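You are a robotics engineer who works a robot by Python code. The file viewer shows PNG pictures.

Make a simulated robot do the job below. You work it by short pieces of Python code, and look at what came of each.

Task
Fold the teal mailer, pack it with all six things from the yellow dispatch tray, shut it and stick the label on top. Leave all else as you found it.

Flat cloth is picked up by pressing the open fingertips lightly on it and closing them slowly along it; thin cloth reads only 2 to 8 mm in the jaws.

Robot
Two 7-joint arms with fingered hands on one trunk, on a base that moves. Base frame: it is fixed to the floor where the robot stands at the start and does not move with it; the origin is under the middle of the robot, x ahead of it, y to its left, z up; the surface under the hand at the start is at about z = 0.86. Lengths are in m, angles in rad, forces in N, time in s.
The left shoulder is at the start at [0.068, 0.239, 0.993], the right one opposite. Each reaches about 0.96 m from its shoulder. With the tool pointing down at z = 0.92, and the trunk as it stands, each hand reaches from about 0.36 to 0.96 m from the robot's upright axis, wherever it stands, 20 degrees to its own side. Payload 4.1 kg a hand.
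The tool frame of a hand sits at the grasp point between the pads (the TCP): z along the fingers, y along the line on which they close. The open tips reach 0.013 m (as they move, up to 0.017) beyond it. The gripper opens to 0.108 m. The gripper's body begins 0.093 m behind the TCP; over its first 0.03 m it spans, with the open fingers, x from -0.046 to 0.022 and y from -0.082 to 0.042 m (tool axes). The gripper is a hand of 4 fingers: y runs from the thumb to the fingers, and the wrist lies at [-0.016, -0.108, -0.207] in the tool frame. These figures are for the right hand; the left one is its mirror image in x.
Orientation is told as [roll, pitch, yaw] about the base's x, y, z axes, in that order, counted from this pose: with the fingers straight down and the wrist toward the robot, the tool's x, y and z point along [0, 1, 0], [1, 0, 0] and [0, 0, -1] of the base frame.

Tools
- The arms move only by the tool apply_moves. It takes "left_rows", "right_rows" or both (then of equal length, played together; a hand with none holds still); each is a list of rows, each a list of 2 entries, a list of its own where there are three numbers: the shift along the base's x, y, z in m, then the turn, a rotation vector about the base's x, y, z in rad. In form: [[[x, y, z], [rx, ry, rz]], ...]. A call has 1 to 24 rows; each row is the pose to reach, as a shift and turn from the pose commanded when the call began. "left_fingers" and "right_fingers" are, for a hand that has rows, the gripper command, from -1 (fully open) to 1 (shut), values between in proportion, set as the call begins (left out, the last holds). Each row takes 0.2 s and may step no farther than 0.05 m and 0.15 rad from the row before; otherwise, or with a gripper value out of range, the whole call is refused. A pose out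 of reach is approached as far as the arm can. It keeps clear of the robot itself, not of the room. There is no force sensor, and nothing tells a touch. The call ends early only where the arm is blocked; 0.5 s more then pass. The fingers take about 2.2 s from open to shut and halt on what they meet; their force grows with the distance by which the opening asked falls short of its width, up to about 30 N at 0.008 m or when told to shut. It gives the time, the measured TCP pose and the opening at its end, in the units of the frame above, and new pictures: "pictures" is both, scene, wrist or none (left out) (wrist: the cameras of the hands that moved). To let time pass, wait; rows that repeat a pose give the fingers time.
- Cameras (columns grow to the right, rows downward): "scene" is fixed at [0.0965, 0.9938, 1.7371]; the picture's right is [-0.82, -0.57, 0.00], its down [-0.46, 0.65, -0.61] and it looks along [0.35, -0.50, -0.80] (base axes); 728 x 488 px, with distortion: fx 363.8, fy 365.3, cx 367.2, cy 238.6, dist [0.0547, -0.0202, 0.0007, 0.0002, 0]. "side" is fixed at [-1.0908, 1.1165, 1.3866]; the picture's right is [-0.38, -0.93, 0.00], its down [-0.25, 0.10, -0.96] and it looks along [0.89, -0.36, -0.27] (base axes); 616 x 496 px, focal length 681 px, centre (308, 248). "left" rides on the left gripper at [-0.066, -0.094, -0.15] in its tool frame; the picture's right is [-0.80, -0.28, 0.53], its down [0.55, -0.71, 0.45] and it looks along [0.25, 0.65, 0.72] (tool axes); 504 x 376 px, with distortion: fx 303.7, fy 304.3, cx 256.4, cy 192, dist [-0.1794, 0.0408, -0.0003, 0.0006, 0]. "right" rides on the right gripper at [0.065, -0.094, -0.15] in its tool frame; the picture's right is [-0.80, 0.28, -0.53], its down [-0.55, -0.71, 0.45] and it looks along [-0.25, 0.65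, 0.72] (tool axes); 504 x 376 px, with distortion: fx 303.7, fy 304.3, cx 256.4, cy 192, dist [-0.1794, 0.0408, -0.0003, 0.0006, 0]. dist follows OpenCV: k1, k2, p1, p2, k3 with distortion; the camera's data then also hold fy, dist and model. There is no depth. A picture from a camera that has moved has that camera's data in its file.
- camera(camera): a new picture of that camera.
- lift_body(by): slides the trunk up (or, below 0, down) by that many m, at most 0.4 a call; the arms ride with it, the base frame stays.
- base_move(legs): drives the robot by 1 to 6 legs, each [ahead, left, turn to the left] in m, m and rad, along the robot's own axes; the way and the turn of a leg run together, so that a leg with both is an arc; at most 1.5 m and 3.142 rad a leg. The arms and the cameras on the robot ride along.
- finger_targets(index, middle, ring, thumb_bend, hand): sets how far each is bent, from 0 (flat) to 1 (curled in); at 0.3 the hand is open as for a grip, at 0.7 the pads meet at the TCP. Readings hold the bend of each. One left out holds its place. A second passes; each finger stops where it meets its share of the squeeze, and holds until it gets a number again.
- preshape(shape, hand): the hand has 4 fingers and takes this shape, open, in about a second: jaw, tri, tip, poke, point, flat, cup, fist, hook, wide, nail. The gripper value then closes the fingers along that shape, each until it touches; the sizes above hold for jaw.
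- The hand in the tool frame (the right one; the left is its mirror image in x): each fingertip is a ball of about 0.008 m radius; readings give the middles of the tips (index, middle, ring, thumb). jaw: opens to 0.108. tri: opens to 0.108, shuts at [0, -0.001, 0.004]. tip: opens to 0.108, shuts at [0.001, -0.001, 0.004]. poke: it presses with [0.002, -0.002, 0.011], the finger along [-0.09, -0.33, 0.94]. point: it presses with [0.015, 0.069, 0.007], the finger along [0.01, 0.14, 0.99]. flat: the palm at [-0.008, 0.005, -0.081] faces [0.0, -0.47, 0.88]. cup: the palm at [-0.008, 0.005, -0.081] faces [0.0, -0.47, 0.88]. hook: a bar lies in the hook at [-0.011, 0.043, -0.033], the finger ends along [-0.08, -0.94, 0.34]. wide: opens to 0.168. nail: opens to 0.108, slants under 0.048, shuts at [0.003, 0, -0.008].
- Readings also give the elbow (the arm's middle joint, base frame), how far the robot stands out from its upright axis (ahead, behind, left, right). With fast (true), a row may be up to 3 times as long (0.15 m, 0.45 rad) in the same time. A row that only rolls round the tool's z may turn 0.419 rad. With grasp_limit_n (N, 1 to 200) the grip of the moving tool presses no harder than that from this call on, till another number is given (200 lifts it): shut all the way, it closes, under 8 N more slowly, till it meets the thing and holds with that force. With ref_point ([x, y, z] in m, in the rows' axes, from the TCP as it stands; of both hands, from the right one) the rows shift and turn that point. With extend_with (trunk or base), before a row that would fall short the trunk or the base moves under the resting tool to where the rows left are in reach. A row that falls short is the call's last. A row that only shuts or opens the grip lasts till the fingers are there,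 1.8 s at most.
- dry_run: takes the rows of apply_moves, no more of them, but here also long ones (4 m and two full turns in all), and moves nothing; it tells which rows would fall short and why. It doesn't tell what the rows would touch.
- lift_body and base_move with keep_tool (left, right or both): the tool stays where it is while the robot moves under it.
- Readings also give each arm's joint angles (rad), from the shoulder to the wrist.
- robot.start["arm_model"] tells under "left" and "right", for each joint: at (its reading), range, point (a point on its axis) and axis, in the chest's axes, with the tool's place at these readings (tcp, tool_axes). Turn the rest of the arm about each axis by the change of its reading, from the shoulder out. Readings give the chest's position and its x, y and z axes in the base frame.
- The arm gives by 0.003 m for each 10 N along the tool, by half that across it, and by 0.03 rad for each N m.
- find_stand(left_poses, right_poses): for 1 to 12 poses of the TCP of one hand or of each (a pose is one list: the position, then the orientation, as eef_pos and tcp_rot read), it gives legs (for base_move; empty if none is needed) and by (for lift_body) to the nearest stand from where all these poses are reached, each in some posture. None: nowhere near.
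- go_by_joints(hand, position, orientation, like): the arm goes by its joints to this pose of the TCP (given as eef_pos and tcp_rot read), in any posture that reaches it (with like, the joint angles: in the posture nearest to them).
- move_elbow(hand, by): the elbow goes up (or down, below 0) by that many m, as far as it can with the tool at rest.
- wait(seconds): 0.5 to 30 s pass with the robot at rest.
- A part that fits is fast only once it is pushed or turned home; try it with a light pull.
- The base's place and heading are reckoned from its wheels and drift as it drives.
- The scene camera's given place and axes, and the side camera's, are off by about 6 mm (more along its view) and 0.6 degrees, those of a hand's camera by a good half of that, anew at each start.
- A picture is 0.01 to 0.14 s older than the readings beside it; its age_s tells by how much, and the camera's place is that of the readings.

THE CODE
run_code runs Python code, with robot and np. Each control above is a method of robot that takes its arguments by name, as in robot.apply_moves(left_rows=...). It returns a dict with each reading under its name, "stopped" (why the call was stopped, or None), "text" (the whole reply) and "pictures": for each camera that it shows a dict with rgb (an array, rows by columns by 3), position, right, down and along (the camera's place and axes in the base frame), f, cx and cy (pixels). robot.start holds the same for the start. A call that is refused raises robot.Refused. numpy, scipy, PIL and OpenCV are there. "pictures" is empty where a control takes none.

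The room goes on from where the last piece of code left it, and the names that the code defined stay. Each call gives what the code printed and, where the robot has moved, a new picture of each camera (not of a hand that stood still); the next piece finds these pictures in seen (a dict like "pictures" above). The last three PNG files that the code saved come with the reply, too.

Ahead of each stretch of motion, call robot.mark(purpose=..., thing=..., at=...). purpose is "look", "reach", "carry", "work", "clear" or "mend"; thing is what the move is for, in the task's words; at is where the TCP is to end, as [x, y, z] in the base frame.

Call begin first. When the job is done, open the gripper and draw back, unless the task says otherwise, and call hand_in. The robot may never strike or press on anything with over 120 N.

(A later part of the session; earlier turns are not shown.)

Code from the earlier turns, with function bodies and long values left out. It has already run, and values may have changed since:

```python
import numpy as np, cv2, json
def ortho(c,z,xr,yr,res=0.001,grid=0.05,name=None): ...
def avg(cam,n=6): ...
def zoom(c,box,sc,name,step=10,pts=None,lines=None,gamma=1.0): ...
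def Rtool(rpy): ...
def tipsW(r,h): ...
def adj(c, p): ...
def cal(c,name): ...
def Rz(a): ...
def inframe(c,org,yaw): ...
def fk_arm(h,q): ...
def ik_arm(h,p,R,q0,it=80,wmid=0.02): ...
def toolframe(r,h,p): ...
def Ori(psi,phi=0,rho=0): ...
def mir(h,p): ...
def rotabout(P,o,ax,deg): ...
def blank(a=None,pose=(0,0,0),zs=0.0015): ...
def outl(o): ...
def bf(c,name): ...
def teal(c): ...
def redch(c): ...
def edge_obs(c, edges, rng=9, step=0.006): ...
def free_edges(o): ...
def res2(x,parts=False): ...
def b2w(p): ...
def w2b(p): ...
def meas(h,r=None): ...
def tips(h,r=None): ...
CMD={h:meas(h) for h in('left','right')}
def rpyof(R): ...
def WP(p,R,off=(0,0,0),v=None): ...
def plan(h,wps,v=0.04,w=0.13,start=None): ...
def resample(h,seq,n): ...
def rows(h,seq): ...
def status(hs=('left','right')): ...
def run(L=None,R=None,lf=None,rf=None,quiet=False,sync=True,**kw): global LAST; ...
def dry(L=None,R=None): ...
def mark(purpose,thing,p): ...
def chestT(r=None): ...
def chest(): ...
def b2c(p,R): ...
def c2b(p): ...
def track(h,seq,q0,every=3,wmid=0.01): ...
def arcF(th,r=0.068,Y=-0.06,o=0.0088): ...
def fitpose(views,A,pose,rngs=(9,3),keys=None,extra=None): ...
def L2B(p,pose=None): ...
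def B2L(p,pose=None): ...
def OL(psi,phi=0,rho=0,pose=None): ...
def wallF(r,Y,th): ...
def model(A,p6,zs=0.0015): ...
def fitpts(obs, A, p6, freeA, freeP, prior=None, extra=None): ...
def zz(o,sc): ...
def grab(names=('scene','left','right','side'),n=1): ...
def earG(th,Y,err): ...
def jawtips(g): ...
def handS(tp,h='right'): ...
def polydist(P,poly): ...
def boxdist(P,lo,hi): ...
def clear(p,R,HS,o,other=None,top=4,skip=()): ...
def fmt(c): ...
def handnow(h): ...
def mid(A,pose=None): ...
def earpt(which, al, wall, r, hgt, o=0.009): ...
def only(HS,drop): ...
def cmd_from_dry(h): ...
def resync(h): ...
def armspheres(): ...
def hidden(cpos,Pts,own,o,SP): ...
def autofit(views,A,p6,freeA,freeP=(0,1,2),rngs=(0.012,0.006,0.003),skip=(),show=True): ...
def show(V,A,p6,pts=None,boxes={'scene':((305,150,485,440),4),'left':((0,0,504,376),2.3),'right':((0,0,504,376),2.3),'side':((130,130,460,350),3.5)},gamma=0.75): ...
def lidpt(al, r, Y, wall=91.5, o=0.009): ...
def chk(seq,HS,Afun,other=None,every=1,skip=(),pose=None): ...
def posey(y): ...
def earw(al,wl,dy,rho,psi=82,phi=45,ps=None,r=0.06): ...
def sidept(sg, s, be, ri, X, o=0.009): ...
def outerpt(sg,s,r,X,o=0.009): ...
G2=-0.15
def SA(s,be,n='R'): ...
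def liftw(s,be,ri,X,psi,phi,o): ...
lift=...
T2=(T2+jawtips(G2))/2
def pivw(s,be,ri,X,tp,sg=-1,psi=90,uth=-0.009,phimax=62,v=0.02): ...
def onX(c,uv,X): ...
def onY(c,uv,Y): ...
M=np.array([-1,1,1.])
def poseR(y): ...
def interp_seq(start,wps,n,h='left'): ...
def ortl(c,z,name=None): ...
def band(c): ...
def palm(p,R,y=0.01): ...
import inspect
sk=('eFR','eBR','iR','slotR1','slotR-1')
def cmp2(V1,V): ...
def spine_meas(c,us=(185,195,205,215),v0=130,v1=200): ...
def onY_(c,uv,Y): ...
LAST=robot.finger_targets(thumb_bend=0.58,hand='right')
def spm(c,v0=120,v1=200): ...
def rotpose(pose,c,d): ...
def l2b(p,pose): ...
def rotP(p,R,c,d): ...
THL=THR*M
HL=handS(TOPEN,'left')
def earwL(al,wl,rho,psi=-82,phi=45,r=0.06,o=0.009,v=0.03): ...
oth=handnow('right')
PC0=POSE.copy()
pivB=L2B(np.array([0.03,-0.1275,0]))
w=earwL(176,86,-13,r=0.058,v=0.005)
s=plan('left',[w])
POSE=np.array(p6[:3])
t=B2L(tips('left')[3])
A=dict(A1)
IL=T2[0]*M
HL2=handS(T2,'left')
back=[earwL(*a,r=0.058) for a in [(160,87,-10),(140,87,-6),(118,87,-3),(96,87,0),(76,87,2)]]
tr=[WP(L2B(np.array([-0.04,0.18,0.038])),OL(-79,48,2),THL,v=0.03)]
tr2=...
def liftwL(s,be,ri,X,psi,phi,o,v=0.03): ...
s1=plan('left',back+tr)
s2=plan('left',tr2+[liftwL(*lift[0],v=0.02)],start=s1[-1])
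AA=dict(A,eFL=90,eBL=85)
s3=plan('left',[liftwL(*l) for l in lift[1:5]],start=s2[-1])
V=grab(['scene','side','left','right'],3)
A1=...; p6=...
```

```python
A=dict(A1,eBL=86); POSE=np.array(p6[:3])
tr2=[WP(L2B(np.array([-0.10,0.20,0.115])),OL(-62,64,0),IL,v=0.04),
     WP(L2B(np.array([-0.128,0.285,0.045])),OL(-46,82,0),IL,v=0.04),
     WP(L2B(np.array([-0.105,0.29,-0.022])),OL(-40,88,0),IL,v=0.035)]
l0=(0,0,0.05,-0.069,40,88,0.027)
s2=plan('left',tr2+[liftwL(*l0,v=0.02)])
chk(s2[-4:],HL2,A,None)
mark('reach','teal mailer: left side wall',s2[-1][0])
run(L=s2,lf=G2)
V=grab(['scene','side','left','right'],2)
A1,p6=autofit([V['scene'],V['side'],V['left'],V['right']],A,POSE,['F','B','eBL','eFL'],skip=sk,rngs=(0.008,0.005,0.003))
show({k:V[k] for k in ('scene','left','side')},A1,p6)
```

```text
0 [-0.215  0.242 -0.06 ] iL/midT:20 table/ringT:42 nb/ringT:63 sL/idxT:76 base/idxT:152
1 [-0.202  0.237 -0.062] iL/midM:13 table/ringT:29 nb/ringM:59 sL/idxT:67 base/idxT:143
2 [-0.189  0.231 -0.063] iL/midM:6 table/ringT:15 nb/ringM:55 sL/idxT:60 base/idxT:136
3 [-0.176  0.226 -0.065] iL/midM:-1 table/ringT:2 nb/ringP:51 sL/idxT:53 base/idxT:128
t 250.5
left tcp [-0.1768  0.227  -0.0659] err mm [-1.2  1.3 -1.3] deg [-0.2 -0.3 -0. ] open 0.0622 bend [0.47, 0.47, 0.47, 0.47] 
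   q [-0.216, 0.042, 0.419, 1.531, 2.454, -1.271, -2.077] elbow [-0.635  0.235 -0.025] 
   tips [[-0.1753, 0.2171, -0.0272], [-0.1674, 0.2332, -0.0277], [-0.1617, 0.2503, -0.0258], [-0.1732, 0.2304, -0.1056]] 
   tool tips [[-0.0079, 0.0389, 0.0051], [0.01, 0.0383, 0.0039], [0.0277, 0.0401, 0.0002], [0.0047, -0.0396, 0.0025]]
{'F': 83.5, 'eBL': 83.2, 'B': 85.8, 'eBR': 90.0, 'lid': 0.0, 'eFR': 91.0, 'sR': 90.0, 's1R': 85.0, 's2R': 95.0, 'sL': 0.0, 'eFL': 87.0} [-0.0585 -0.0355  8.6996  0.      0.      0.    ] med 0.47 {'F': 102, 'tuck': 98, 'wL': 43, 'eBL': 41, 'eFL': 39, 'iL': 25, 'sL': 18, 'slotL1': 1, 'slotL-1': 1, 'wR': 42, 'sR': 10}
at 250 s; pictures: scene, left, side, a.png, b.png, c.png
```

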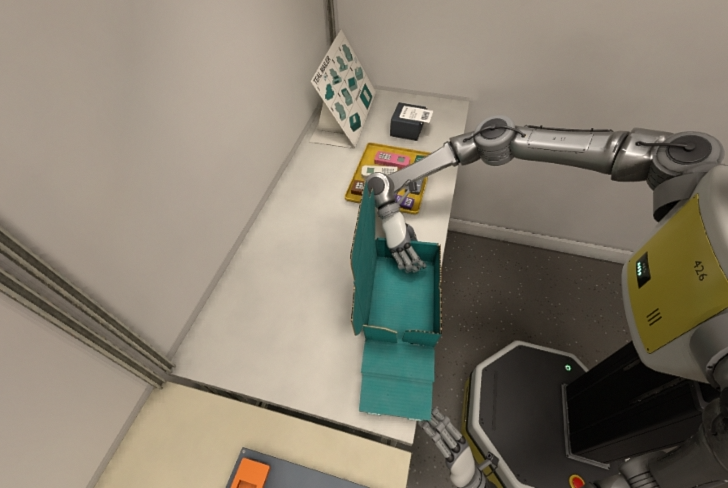

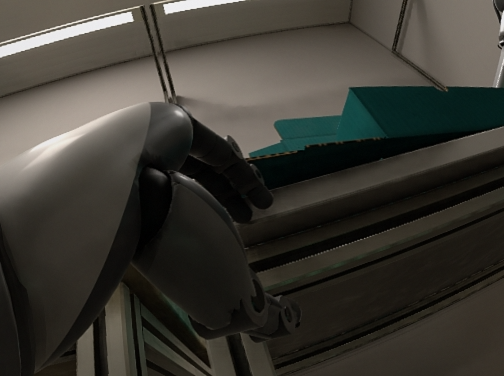

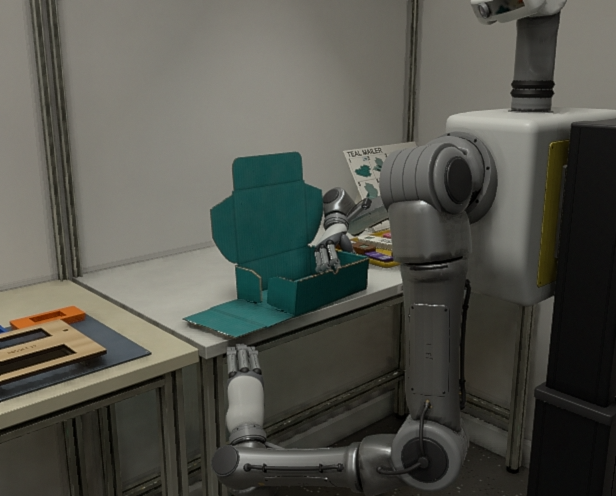

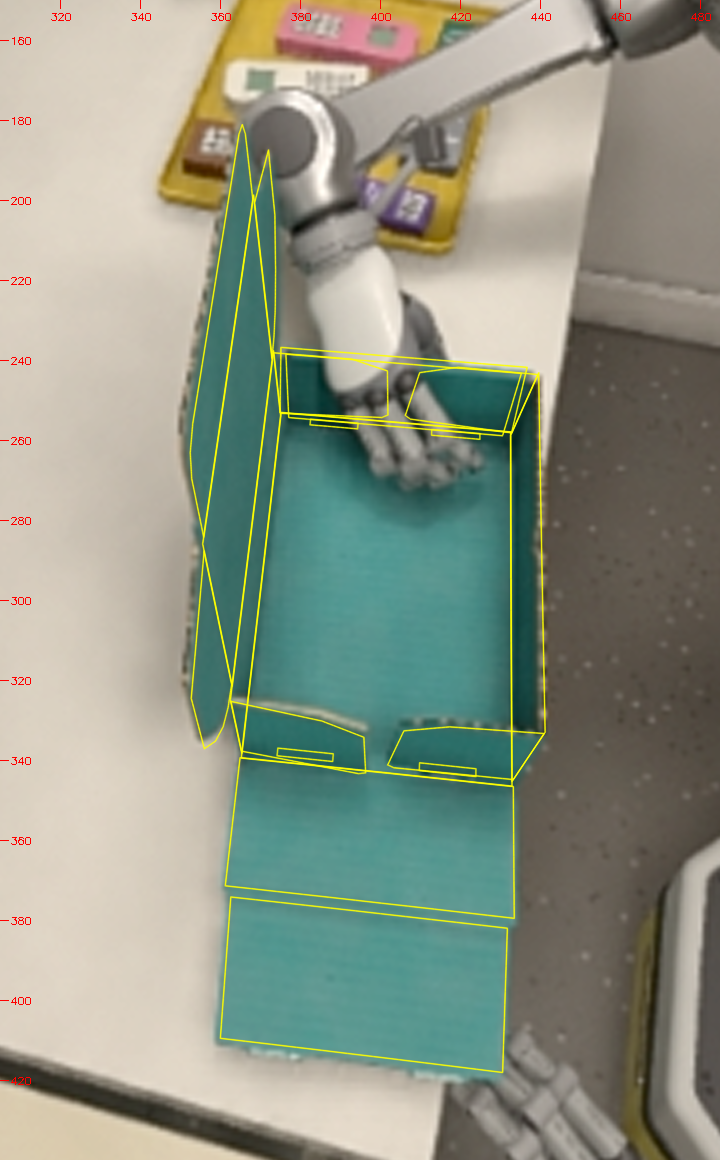

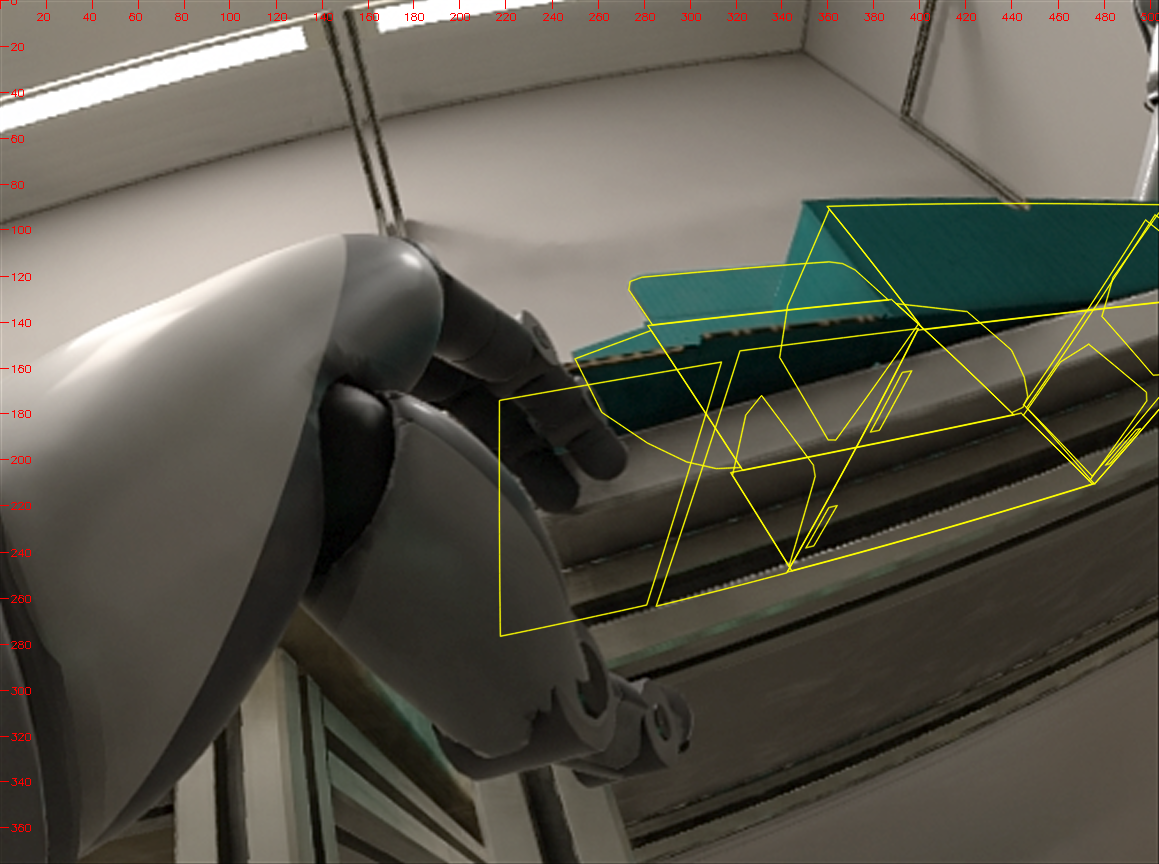

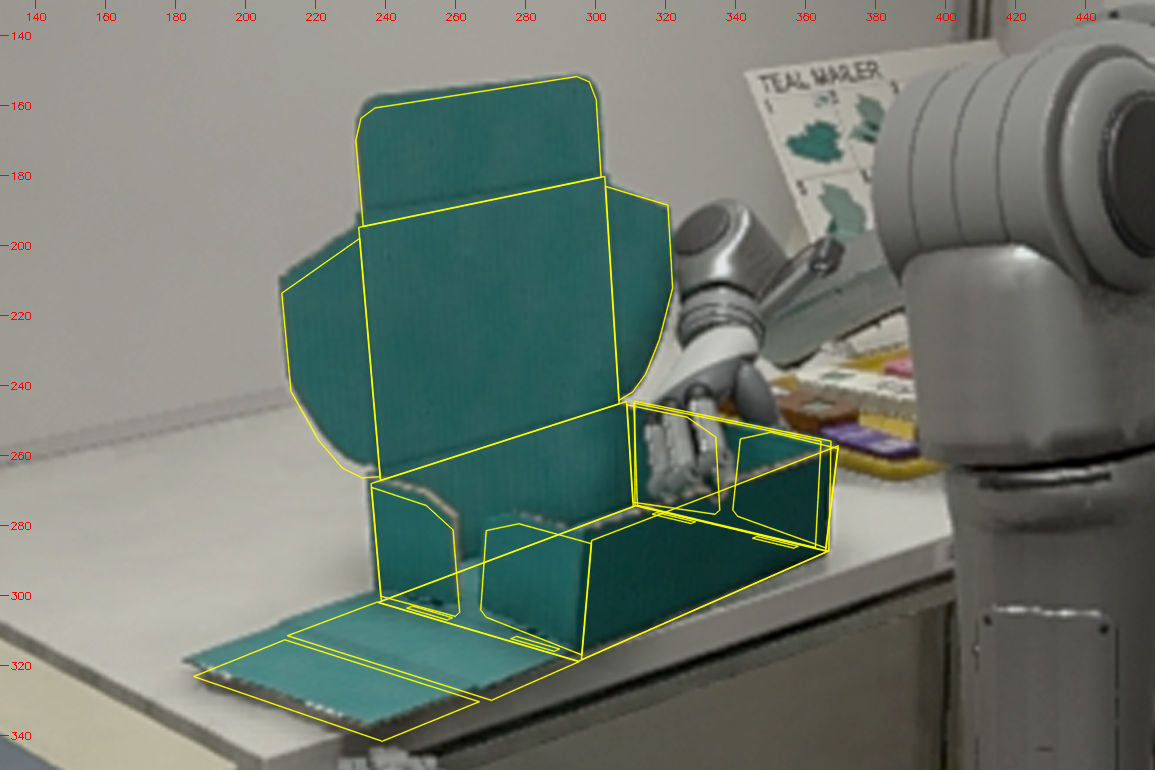

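```python
A1,p6=autofit([V['scene'],V['side'],V['left'],V['right']],dict(A,F=86.5,B=85.7,eFL=89),list(p6[:3])+[0.003,1.2,0],['F','B','eBL','eFL'],freeP=(0,1,2,3,4),skip=sk,rngs=(0.008,0.005,0.003))
A=dict(A1); POSE=np.array(p6[:3]); print([B2L(t).round(4) for t in tips('left')])
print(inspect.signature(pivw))
liftL=[(8,3,0.051,-0.068,41,86,0.016),(22,11,0.052,-0.058,48,80,0.009),(35,19,0.054,-0.05,57,74,0.009),(50,28,0.055,-0.04,68,68,0.009)]
foldL=[(64,25,0.052,-0.034,78,64),(77,40,0.054,-0.027,86,60),(86,55,0.055,-0.023,90,58),(90,72,0.055,-0.022,90,58),(90.5,90,0.055,-0.022,90,58),(90.5,106,0.058,-0.022,90,58),(90.5,121,0.06,-0.022,90,58)]
oth=handnow('right'); wsL=[liftwL(*l) for l in liftL]
for l,w in zip(liftL,wsL):
    p,R,off,_=w; print(l,fmt(clear(p-R@off,R,HL2,mid(dict(A,**SA(l[0],l[1],'L'))),oth,top=6)))
wf=[]
for s,be,ri,X,psi,pm in foldL:
    w,phi=pivw(s,be,ri,X,T2,sg=1,psi=psi,phimax=pm); wf.append(w); p,R,off,_=w
    print(s,be,round(phi,1),B2L(p).round(3),B2L(p+R@((T2[3]-T2[0])*M)).round(3),fmt(clear(p-R@off,R,HL2,mid(dict(A,**SA(s,be,'L'))),oth,top=6)))
s3=plan('left',wsL); s4=plan('left',wf,start=s3[-1]); print(len(s3),len(s4))
q=track('left',s3+s4,LAST['left_joint angles'],every=3); dry(L=s3+s4)
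```

```text
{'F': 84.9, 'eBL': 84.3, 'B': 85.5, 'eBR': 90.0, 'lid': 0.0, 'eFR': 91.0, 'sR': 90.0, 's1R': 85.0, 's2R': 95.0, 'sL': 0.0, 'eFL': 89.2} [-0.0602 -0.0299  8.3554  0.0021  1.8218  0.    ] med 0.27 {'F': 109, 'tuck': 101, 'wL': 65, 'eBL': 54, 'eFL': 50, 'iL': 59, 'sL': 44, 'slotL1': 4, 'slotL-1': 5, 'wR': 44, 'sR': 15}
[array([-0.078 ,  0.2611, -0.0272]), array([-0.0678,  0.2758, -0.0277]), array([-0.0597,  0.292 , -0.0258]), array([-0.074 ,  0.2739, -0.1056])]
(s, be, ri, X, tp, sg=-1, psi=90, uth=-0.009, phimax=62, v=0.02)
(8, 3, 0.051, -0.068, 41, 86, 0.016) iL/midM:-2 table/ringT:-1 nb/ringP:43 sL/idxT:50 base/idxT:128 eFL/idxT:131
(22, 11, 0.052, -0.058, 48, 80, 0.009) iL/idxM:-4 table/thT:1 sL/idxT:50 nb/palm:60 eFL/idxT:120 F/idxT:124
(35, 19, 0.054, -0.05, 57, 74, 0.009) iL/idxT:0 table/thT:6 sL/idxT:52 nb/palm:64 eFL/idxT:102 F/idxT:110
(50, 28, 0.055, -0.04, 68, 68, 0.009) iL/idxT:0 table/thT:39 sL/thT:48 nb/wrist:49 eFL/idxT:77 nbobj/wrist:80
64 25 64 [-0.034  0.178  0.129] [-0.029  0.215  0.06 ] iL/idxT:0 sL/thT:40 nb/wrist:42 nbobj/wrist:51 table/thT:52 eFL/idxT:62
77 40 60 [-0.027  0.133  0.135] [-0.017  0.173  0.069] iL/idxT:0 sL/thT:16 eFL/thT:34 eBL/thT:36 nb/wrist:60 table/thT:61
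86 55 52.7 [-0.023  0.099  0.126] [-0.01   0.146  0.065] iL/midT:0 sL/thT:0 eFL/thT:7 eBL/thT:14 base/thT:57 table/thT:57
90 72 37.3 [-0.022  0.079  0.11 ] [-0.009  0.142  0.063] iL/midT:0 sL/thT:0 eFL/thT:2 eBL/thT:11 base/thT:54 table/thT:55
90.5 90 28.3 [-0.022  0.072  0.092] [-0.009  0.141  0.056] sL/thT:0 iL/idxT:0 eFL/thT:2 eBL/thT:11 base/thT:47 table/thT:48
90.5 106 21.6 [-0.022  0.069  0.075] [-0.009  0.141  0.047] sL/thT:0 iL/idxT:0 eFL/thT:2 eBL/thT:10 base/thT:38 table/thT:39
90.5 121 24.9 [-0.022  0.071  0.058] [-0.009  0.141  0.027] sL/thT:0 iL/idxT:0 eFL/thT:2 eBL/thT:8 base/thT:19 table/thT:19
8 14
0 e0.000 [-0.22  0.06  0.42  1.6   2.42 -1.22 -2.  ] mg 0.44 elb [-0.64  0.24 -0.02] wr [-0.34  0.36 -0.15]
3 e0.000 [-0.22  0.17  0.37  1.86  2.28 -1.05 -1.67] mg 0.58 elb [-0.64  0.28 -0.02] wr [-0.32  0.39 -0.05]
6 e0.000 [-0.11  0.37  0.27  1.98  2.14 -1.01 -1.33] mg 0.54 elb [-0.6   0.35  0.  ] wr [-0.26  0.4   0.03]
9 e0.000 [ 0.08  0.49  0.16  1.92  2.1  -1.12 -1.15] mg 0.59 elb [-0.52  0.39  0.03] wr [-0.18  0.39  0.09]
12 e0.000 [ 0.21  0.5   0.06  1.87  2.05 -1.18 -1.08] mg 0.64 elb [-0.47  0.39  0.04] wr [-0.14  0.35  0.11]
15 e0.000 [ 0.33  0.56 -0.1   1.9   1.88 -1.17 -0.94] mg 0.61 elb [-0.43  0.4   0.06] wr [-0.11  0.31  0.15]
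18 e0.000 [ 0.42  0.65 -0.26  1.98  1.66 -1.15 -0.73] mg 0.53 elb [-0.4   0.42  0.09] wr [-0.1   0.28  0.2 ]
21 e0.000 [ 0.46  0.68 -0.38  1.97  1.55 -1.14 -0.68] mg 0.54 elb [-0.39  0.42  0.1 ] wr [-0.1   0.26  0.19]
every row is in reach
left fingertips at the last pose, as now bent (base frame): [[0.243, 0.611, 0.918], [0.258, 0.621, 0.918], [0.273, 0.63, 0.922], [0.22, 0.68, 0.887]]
at 250 s; pictures: scene, side
```

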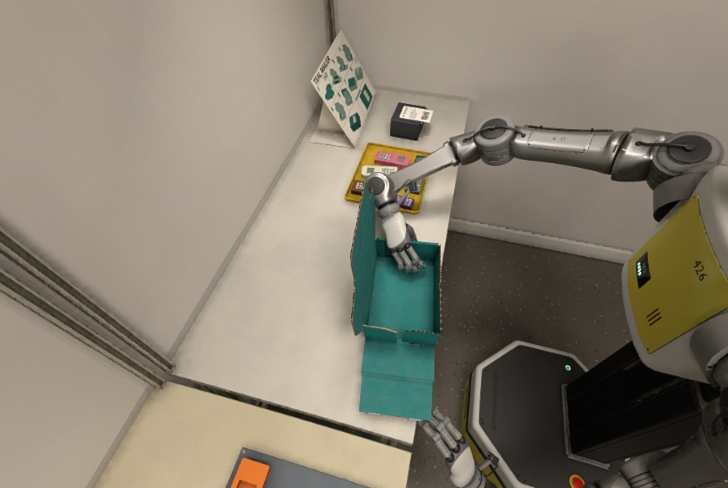

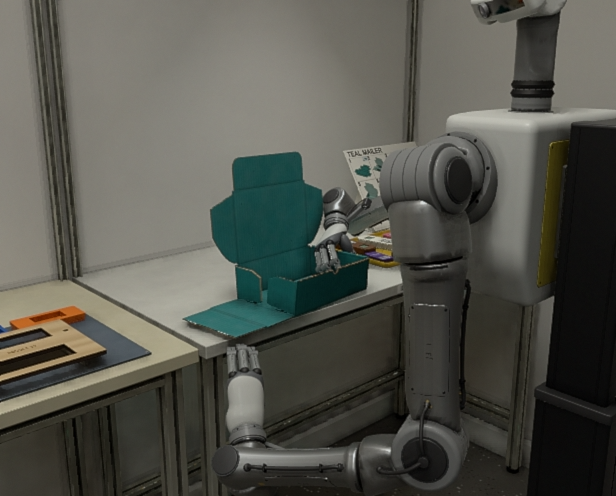

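```python
liftL=[(6,2,0.050,-0.0765,40,85,0.012),(14,7,0.051,-0.069,43,80,0.010),(22,11,0.052,-0.062,47,75,0.009),(35,19,0.054,-0.054,56,69,0.009),(50,28,0.055,-0.042,68,66,0.009)]
wsL=[liftwL(*l,v=0.024) for l in liftL]
for l,w in zip(liftL,wsL):
    p,R,off,_=w; print(l,fmt(clear(p-R@off,R,HL2,mid(dict(A,**SA(l[0],l[1],'L'))),oth,top=3)))
s3=plan('left',wsL)
eyv=L2B(np.array([0,1.,0]))-L2B(np.zeros(3)); exv=L2B(np.array([1.,0,0]))-L2B(np.zeros(3))
pR,RR=CMD['right']; sR=[(pR+eyv*0.0015,RR),(pR+eyv*0.003,RR)]
mark('work','teal mailer: left side wall',s3[-1][0])
run(L=s3,R=sR,sync=False)
V=grab(['scene','side','left','right'],2)
A1,p6=autofit([V['scene'],V['side'],V['left'],V['right']],dict(A,**SA(50,28,'L')),list(POSE)+[0.001,0.5,0],['F','B','sL','s1L','s2L'],freeP=(0,1,2,3,4),skip=sk,rngs=(0.015,0.008,0.004))
show({k:V[k] for k in ('scene','left','side')},A1,p6)
```

```text
(6, 2, 0.05, -0.0765, 40, 85, 0.012) iL/midM:-7 table/ringT:2 sL/idxT:49
(14, 7, 0.051, -0.069, 43, 80, 0.01) iL/midM:-3 table/thT:22 sL/idxT:49
(22, 11, 0.052, -0.062, 47, 75, 0.009) iL/idxM:-6 table/thT:10 sL/idxT:50
(35, 19, 0.054, -0.054, 56, 69, 0.009) iL/idxT:0 table/thT:11 sL/idxT:52
(50, 28, 0.055, -0.042, 68, 66, 0.009) iL/idxT:0 table/thT:40 sL/thT:50
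t 252.9
left tcp [-0.134   0.1889  0.085 ] err mm [-0.1  0.3  0.4] deg [-0.1 -0.2 -0. ] open 0.0615 bend [0.48, 0.47, 0.47, 0.47] 
   q [-0.073, 0.609, 0.106, 2.004, 2.244, -0.864, -1.319] elbow [-0.579  0.429  0.047] 
   tips [[-0.132, 0.1678, 0.1181], [-0.1155, 0.1767, 0.1195], [-0.1026, 0.1896, 0.1205], [-0.1368, 0.2031, 0.0478]] 
   tool tips [[-0.0089, 0.0381, 0.0042], [0.0098, 0.0396, 0.0042], [0.0275, 0.0386, -0.0004], [0.0047, -0.0396, 0.0025]]
right tcp [-0.0889 -0.1487  0.027 ] err mm [ 4.9  1.1 10.8] deg [ 0.2 -4.6 -0. ] open 0.0384 bend [0.56, 0.56, 0.56, 0.55] 
   q [1.161, 0.667, -1.529, 0.904, -0.569, 1.52, 1.836] elbow [-0.218 -0.414  0.262] 
   tips [[-0.0998, -0.1242, 0.0327], [-0.0863, -0.1216, 0.0215], [-0.0726, -0.1175, 0.0147], [-0.0864, -0.1753, 0.0187]] 
   tool tips [[0.0076, 0.0261, 0.0036], [-0.0101, 0.0255, 0.0042], [-0.0256, 0.0271, 0.0014], [-0.0023, -0.0277, 0.0034]]
{'F': 87.7, 'eBL': 84.3, 'B': 85.6, 'eBR': 90.0, 'lid': 0.0, 'eFR': 91.0, 'sR': 90.0, 's1R': 85.0, 's2R': 95.0, 'sL': 50.5, 'eFL': 89.2, 's1L': 11.8, 's2L': 5.2} [-0.0597 -0.0301  8.038   0.0031  1.5559  0.    ] med 0.29 {'F': 78, 'tuck': 80, 'wL': 48, 'eBL': 28, 'eFL': 40, 'iL': 36, 'sL': 28, 'slotL-1': 4, 'wR': 50, 'sR': 14}
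at 253 s; pictures: scene, left, side, a.png, b.png, c.png
```

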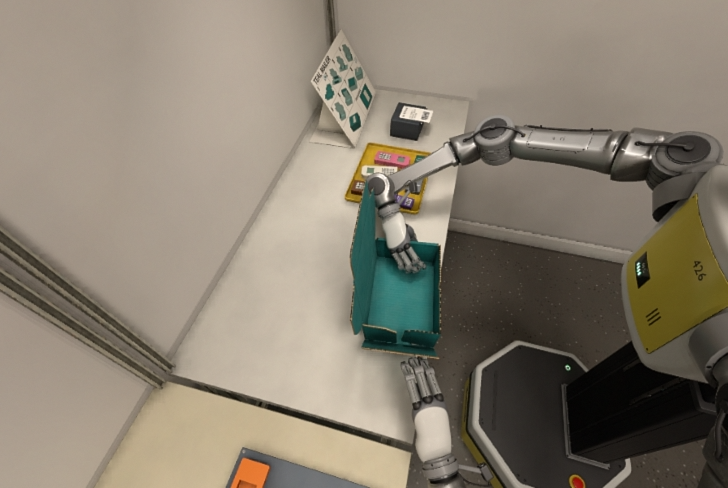

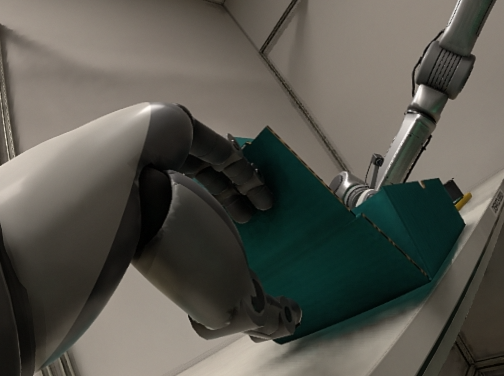

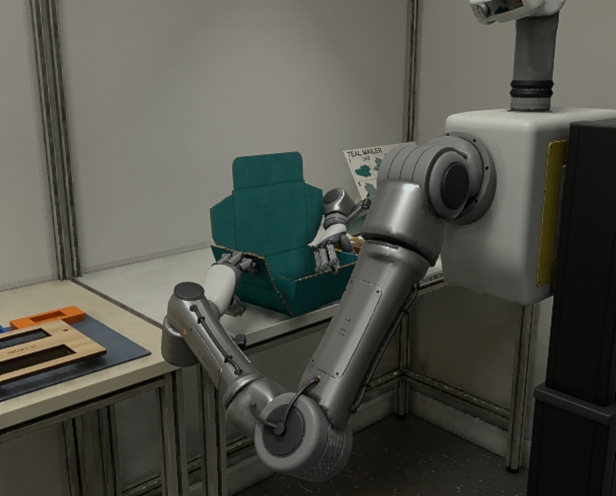

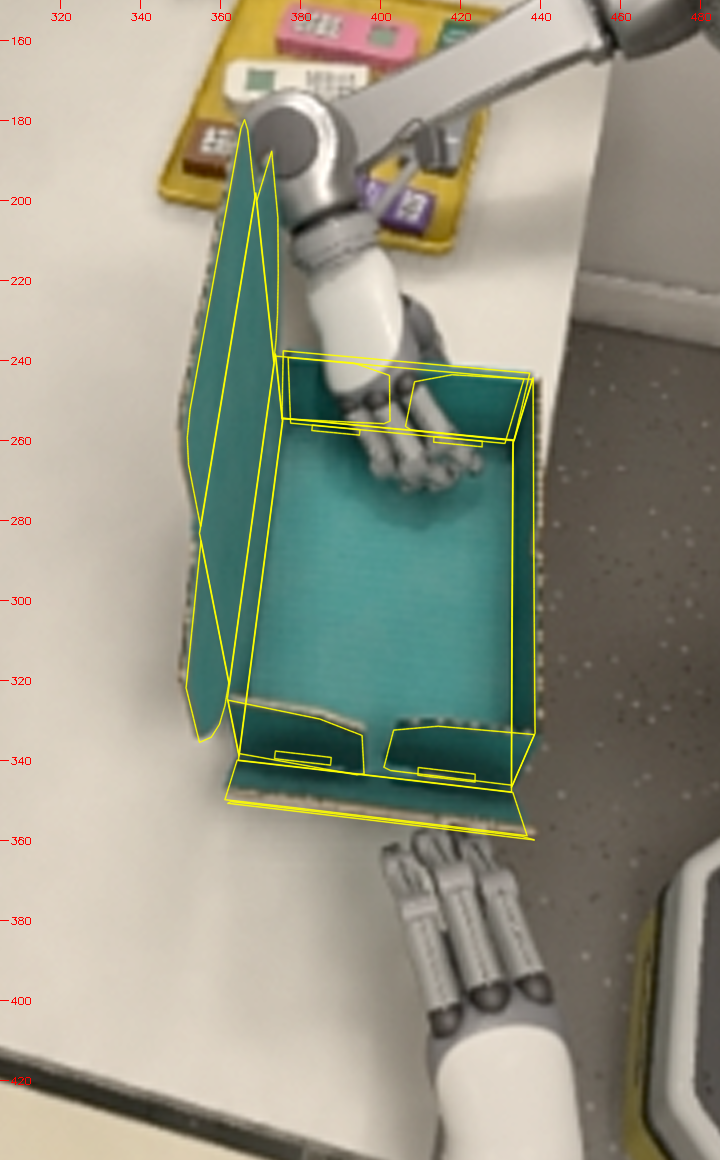

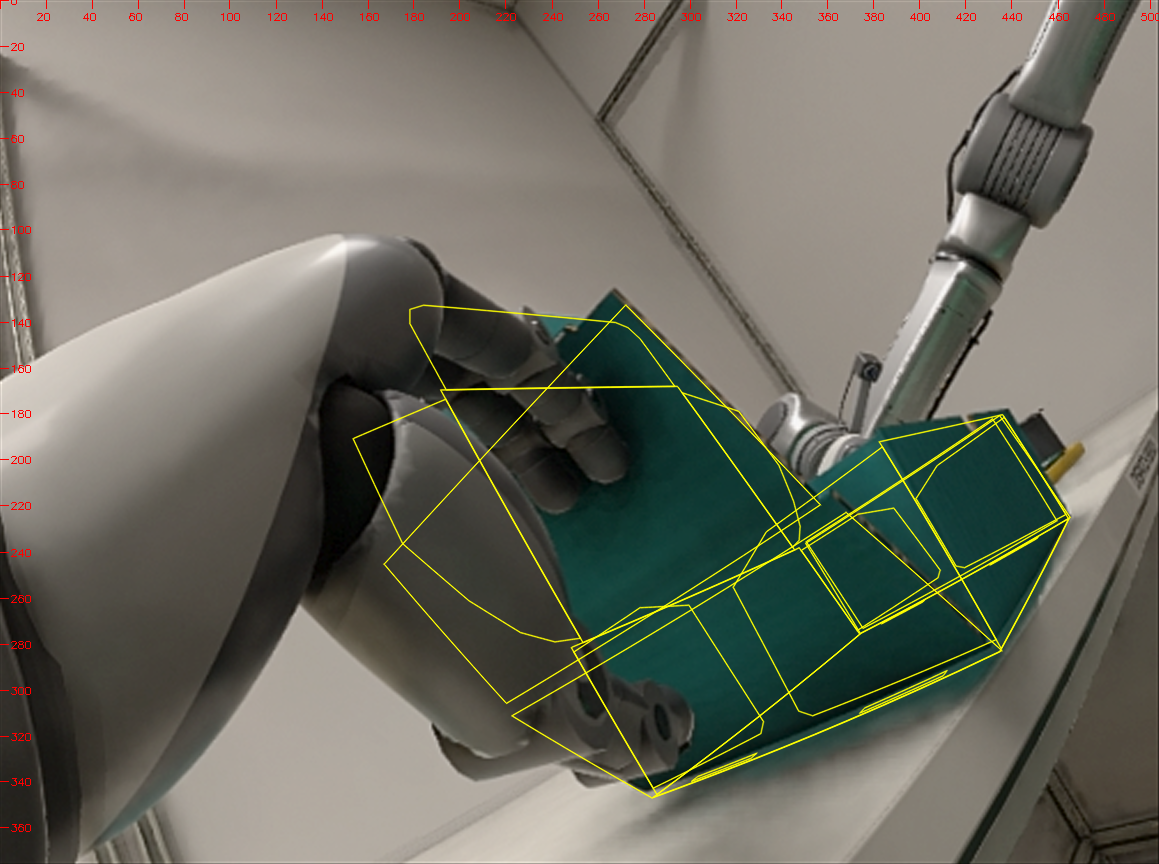

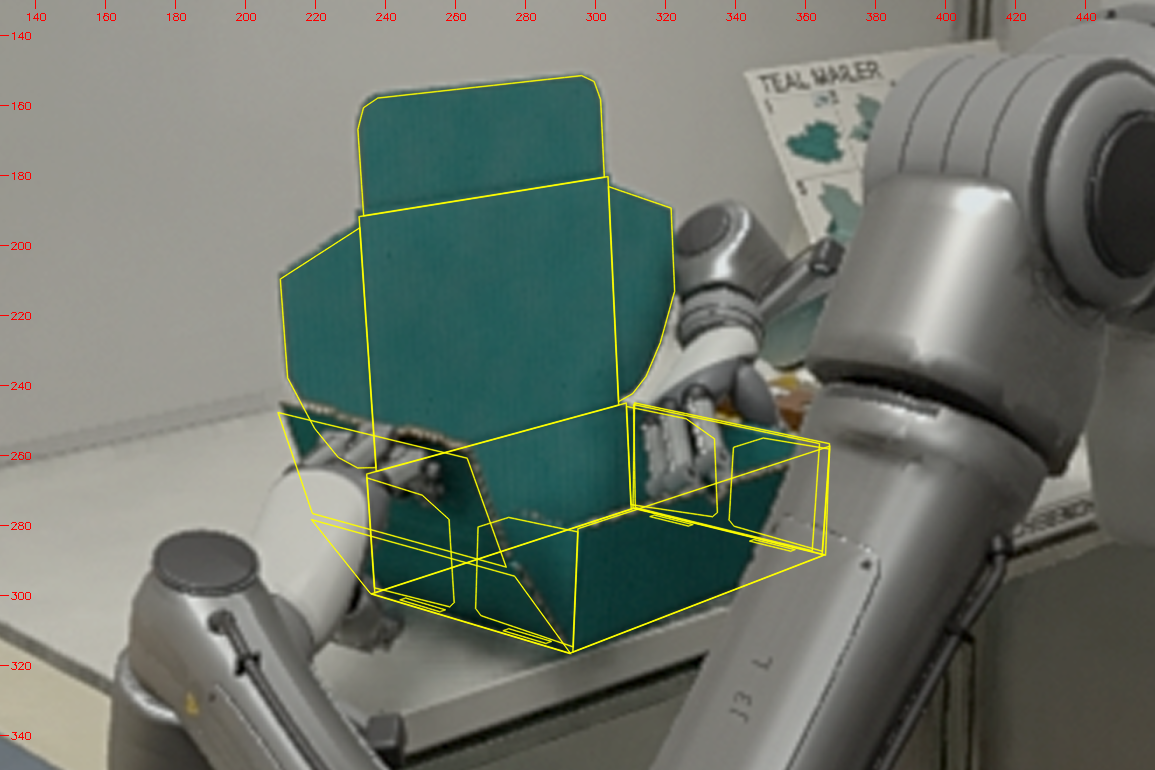

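```python
A=dict(A1); POSE=np.array(p6[:3])
wf=[pivw(s,be,ri,X,T2,sg=1,psi=psi,phimax=pm)[0] for s,be,ri,X,psi,pm in foldL]
s4=plan('left',wf)
mark('work','teal mailer: left inner wall',s4[-1][0])
run(L=s4)
V=grab(['scene','side','left','right'],2)
sk2=sk+('eFL','eBL','slotL1','slotL-1')
A1,p6=autofit([V['scene'],V['side'],V['left'],V['right']],dict(A,eBL=90,eFL=90,**SA(90,121,'L')),list(POSE)+[0.001,0.5,0],['F','B','sL','s2L'],freeP=(0,1,2,3,4),skip=sk2,rngs=(0.015,0.008,0.004))
show({k:V[k] for k in ('scene','left','right')},A1,p6)
```

```text
t 256.2
left tcp [-0.0866  0.0752  0.045 ] err mm [ 1.2  0.9 -0.8] deg [ 0.2 -0.1  0.2] open 0.0635 bend [0.47, 0.46, 0.47, 0.47] 
   q [0.539, 0.833, -0.555, 1.983, 1.653, -0.946, -0.679] elbow [-0.371  0.46   0.152] 
   tips [[-0.0903, 0.0367, 0.0577], [-0.0715, 0.0396, 0.0559], [-0.053, 0.0436, 0.0608], [-0.0871, 0.1106, 0.0256]] 
   tool tips [[-0.0091, 0.0394, 0.0041], [0.0099, 0.0385, 0.0058], [0.0288, 0.0393, 0.0008], [0.0045, -0.0401, 0.0029]]
{'F': 88.0, 'eBL': 90.0, 'B': 85.5, 'eBR': 90.0, 'lid': 0.0, 'eFR': 91.0, 'sR': 90.0, 's1R': 85.0, 's2R': 95.0, 'sL': 88.0, 'eFL': 90.0, 's1L': 60.5, 's2L': -4.1} [-0.0606 -0.0283  7.8202 -0.0007 -0.0266  0.    ] med 0.27 {'F': 72, 'tuck': 88, 'wL': 34, 'iL': 18, 'sL': 35, 'wR': 39, 'sR': 17}
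at 256 s; pictures: scene, left, side, a.png, b.png, c.png
```

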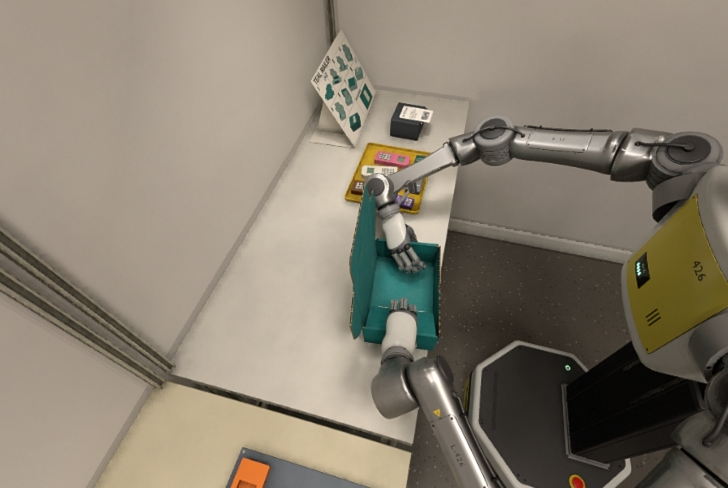

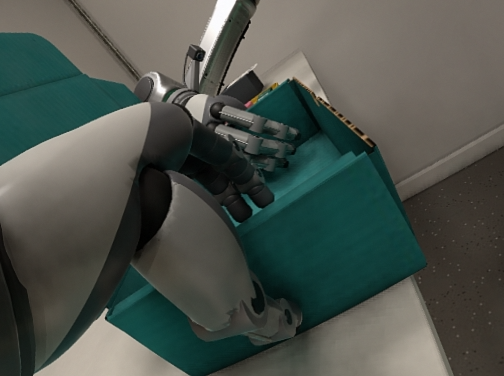

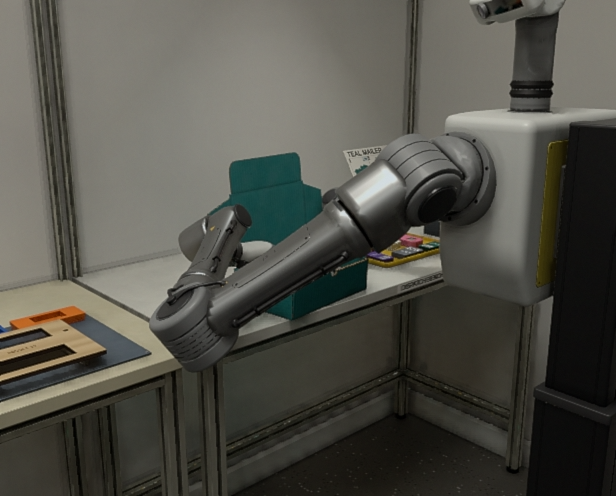

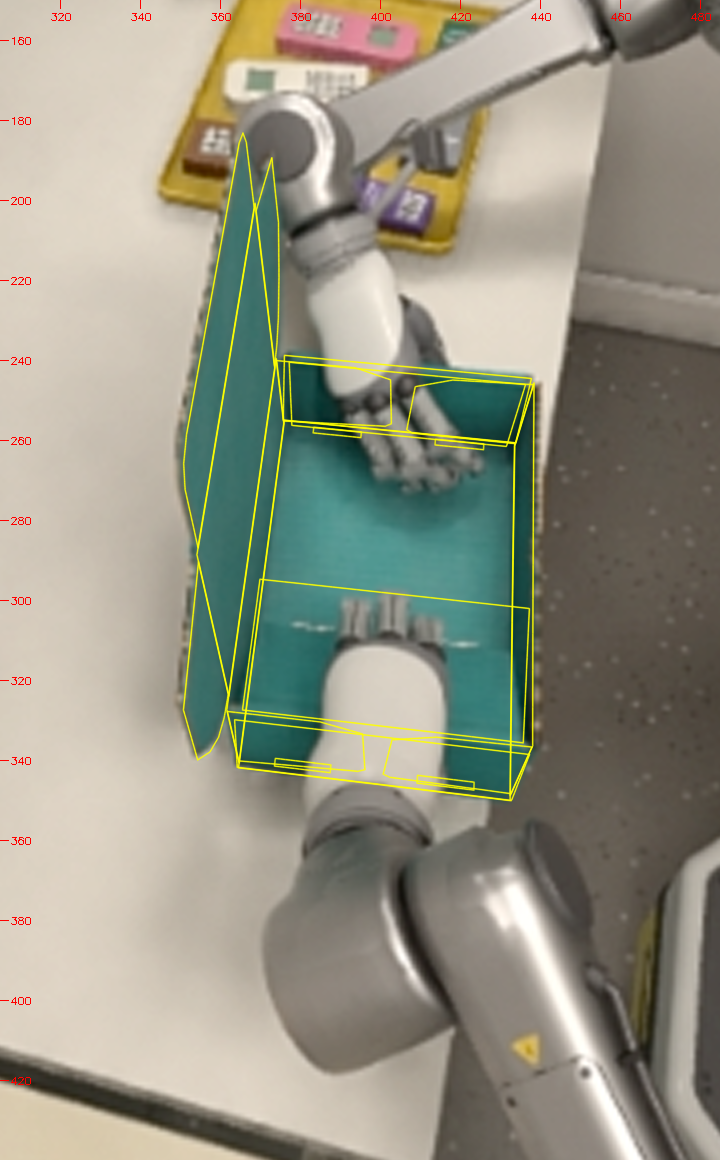

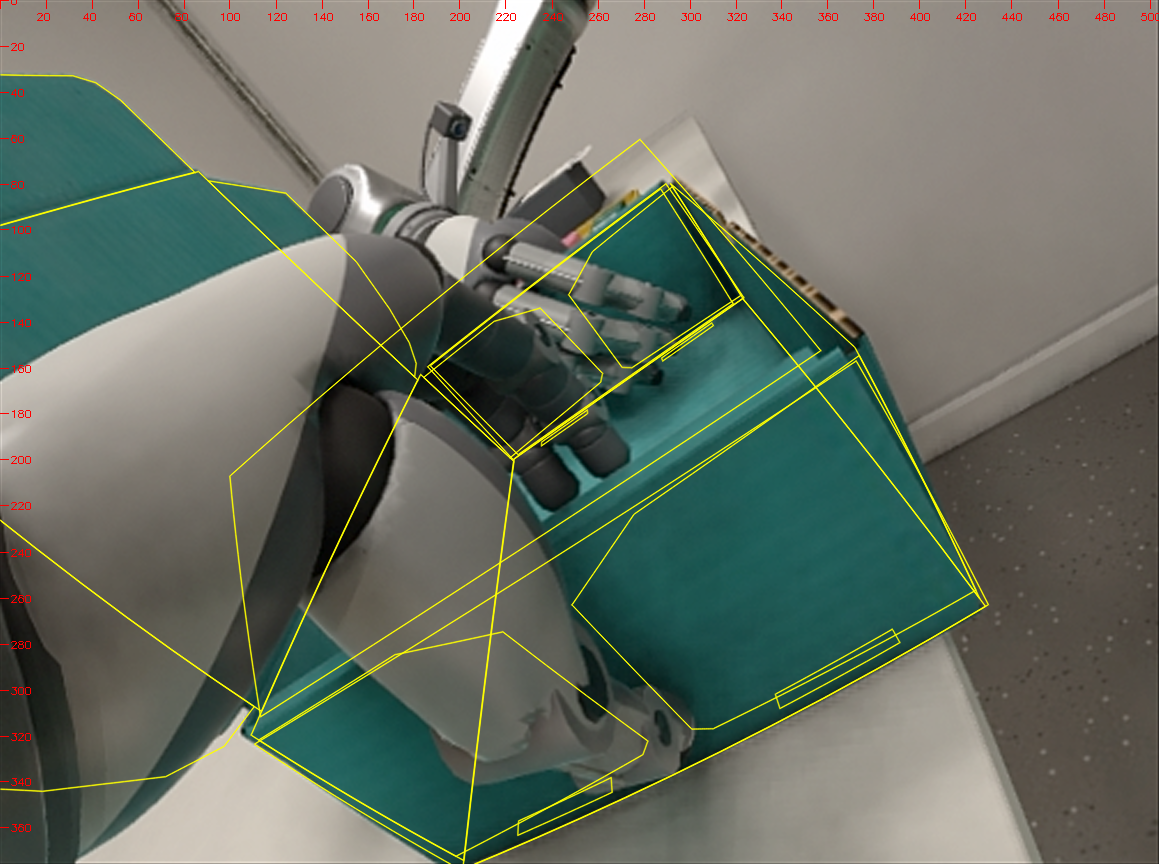

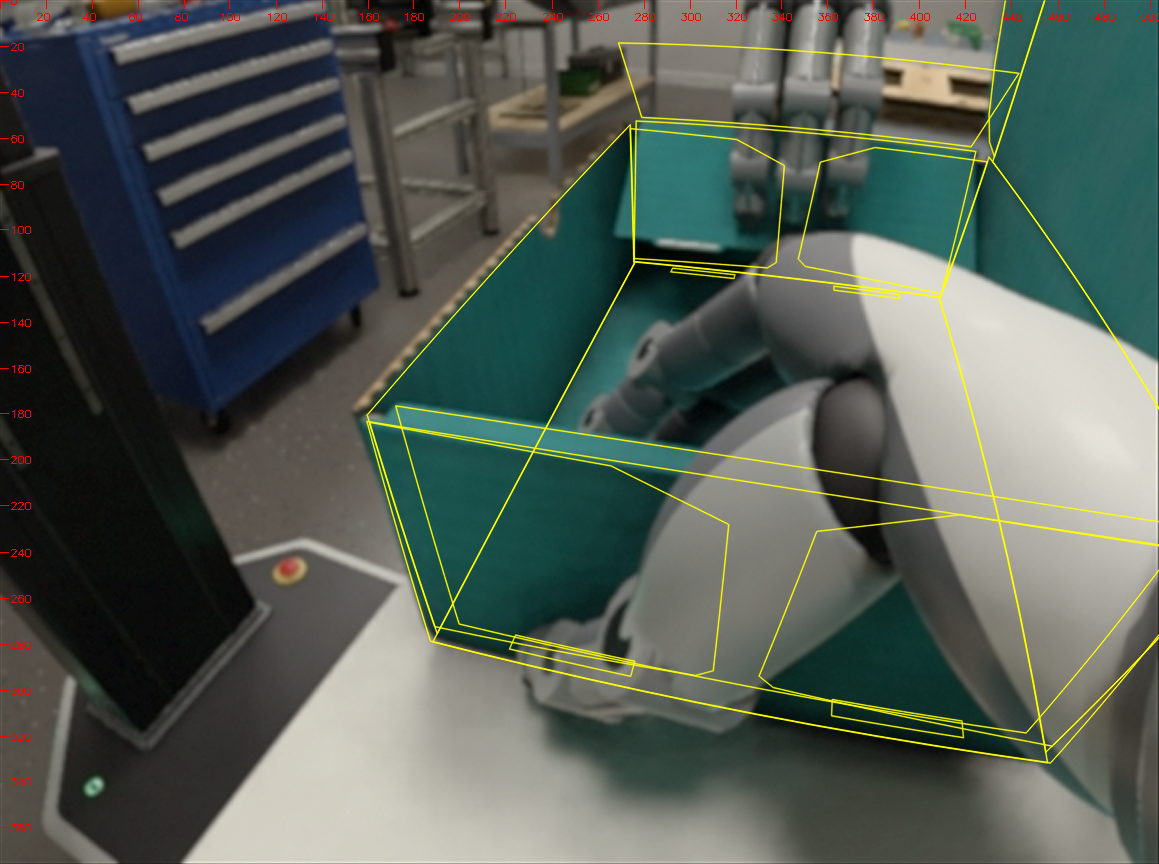

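```python
A=dict(A1,sL=90,s1L=60,s2L=61); POSE=np.array(p6[:3])
print([B2L(t).round(4) for t in tips('left')])
stages=[(0.02,24,-3,-0.011,0.026),(0.2,21,-7,-0.014,0.027),(0.38,17,-12,-0.018,0.028),(0.56,13,-17,-0.023,0.029),(0.72,10,-22,-0.028,0.030),(0.72,9,-28,-0.034,0.032),(0.72,9,-34,-0.040,0.034)]
seq=[]; oth=handnow('right')
for g,phi,rho,X,Z in stages:
    tp=jawtips(g); R=OL(-90,phi,rho); p=L2B(np.array([X,0.1415,Z]))-R@(tp[3]*M); seq.append((p,R))
    tl=[B2L(p+R@(t*M)).round(3) for t in tp]
    be=90+np.degrees(np.arctan2(0.083-tl[0][2],0.128-tl[0][1]))-np.degrees(np.arcsin(0.009/np.hypot(0.083-tl[0][2],0.128-tl[0][1])))*-1
    print(g,B2L(p).round(3),tl,round(be),fmt(clear(p,R,handS(tp,'left'),mid(dict(A,s1L=62,s2L=min(be,180)-62)),oth,top=6,skip=('eFL','eBL'))))
print((R.T@(L2B(np.array([0.04,0.1275,0.0835]))-p)).round(4))
q=track('left',seq,LAST['left_joint angles'],every=2); dry(L=seq)
```

```text
[array([-0.0205,  0.0685,  0.0577]), array([-0.0015,  0.0687,  0.0559]), array([0.0173, 0.0702, 0.0608]), array([-0.0074,  0.1413,  0.0256])]
0.02 [-0.014  0.112  0.043] [array([-0.022,  0.079,  0.053]), array([-0.004,  0.079,  0.053]), array([0.013, 0.079, 0.055]), array([-0.011,  0.142,  0.026])] 130 sL/thT:0 iL/idxT:0 table/thT:18 base/thT:18 wL/palm:51 lid/palm:54
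0.2 [-0.016  0.115  0.041] [array([-0.025,  0.087,  0.048]), array([-0.007,  0.086,  0.047]), array([0.011, 0.086, 0.048]), array([-0.014,  0.142,  0.027])] 140 iL/midT:0 sL/thT:0 base/thT:19 table/thT:19 wL/palm:45 lid/palm:49
0.38 [-0.019  0.119  0.038] [array([-0.028,  0.095,  0.043]), array([-0.01 ,  0.094,  0.04 ]), array([0.008, 0.093, 0.04 ]), array([-0.018,  0.142,  0.028])] 150 iL/midT:-0 sL/thT:0 base/thT:20 table/thT:20 wL/palm:36 lid/palm:43
0.56 [-0.023  0.123  0.037] [array([-0.032,  0.103,  0.04 ]), array([-0.015,  0.102,  0.035]), array([0.003, 0.101, 0.033]), array([-0.023,  0.142,  0.029])] 160 iL/midT:-1 sL/thT:0 base/thT:21 table/thT:21 wL/palm:29 lid/palm:39
0.72 [-0.027  0.126  0.036] [array([-0.037,  0.111,  0.038]), array([-0.019,  0.11 ,  0.031]), array([-0.001,  0.109,  0.028]), array([-0.028,  0.141,  0.03 ])] 170 iL/idxT:-0 sL/thT:0 base/ringT:19 table/ringT:20 wL/palm:22 lid/palm:35
0.72 [-0.033  0.126  0.037] [array([-0.042,  0.111,  0.04 ]), array([-0.026,  0.109,  0.032]), array([-0.008,  0.108,  0.027]), array([-0.034,  0.141,  0.032])] 170 iL/midT:-0 sL/thT:0 wL/wrist:13 base/ringT:17 table/ringT:19 lid/palm:31
0.72 [-0.039  0.126  0.039] [array([-0.048,  0.111,  0.043]), array([-0.032,  0.109,  0.033]), array([-0.016,  0.108,  0.026]), array([-0.04 ,  0.141,  0.034])] 169 iL/midT:-1 sL/thT:0 wL/wrist:6 base/ringT:17 table/ringT:18 lid/palm:29
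[ 0.0405  0.0055 -0.0805]
0 e0.000 [ 0.56  0.83 -0.55  1.93  1.72 -1.   -0.71] mg 0.58 elb [-0.37  0.46  0.15] wr [-0.09  0.27  0.19]
2 e0.000 [ 0.66  0.82 -0.61  1.84  1.79 -1.15 -0.63] mg 0.67 elb [-0.34  0.45  0.17] wr [-0.06  0.26  0.2 ]
4 e0.000 [ 0.75  0.8  -0.68  1.74  1.86 -1.29 -0.54] mg 0.72 elb [-0.32  0.44  0.19] wr [-0.03  0.24  0.2 ]
6 e0.000 [ 0.8   0.76 -0.69  1.6   2.   -1.42 -0.52] mg 0.58 elb [-0.3   0.42  0.19] wr [-0.01  0.24  0.18]
every row is in reach
left fingertips at the last pose, as now bent (base frame): [[0.211, 0.616, 0.907], [0.225, 0.622, 0.896], [0.241, 0.629, 0.889], [0.185, 0.69, 0.888]]
at 256 s; pictures: scene, side
```

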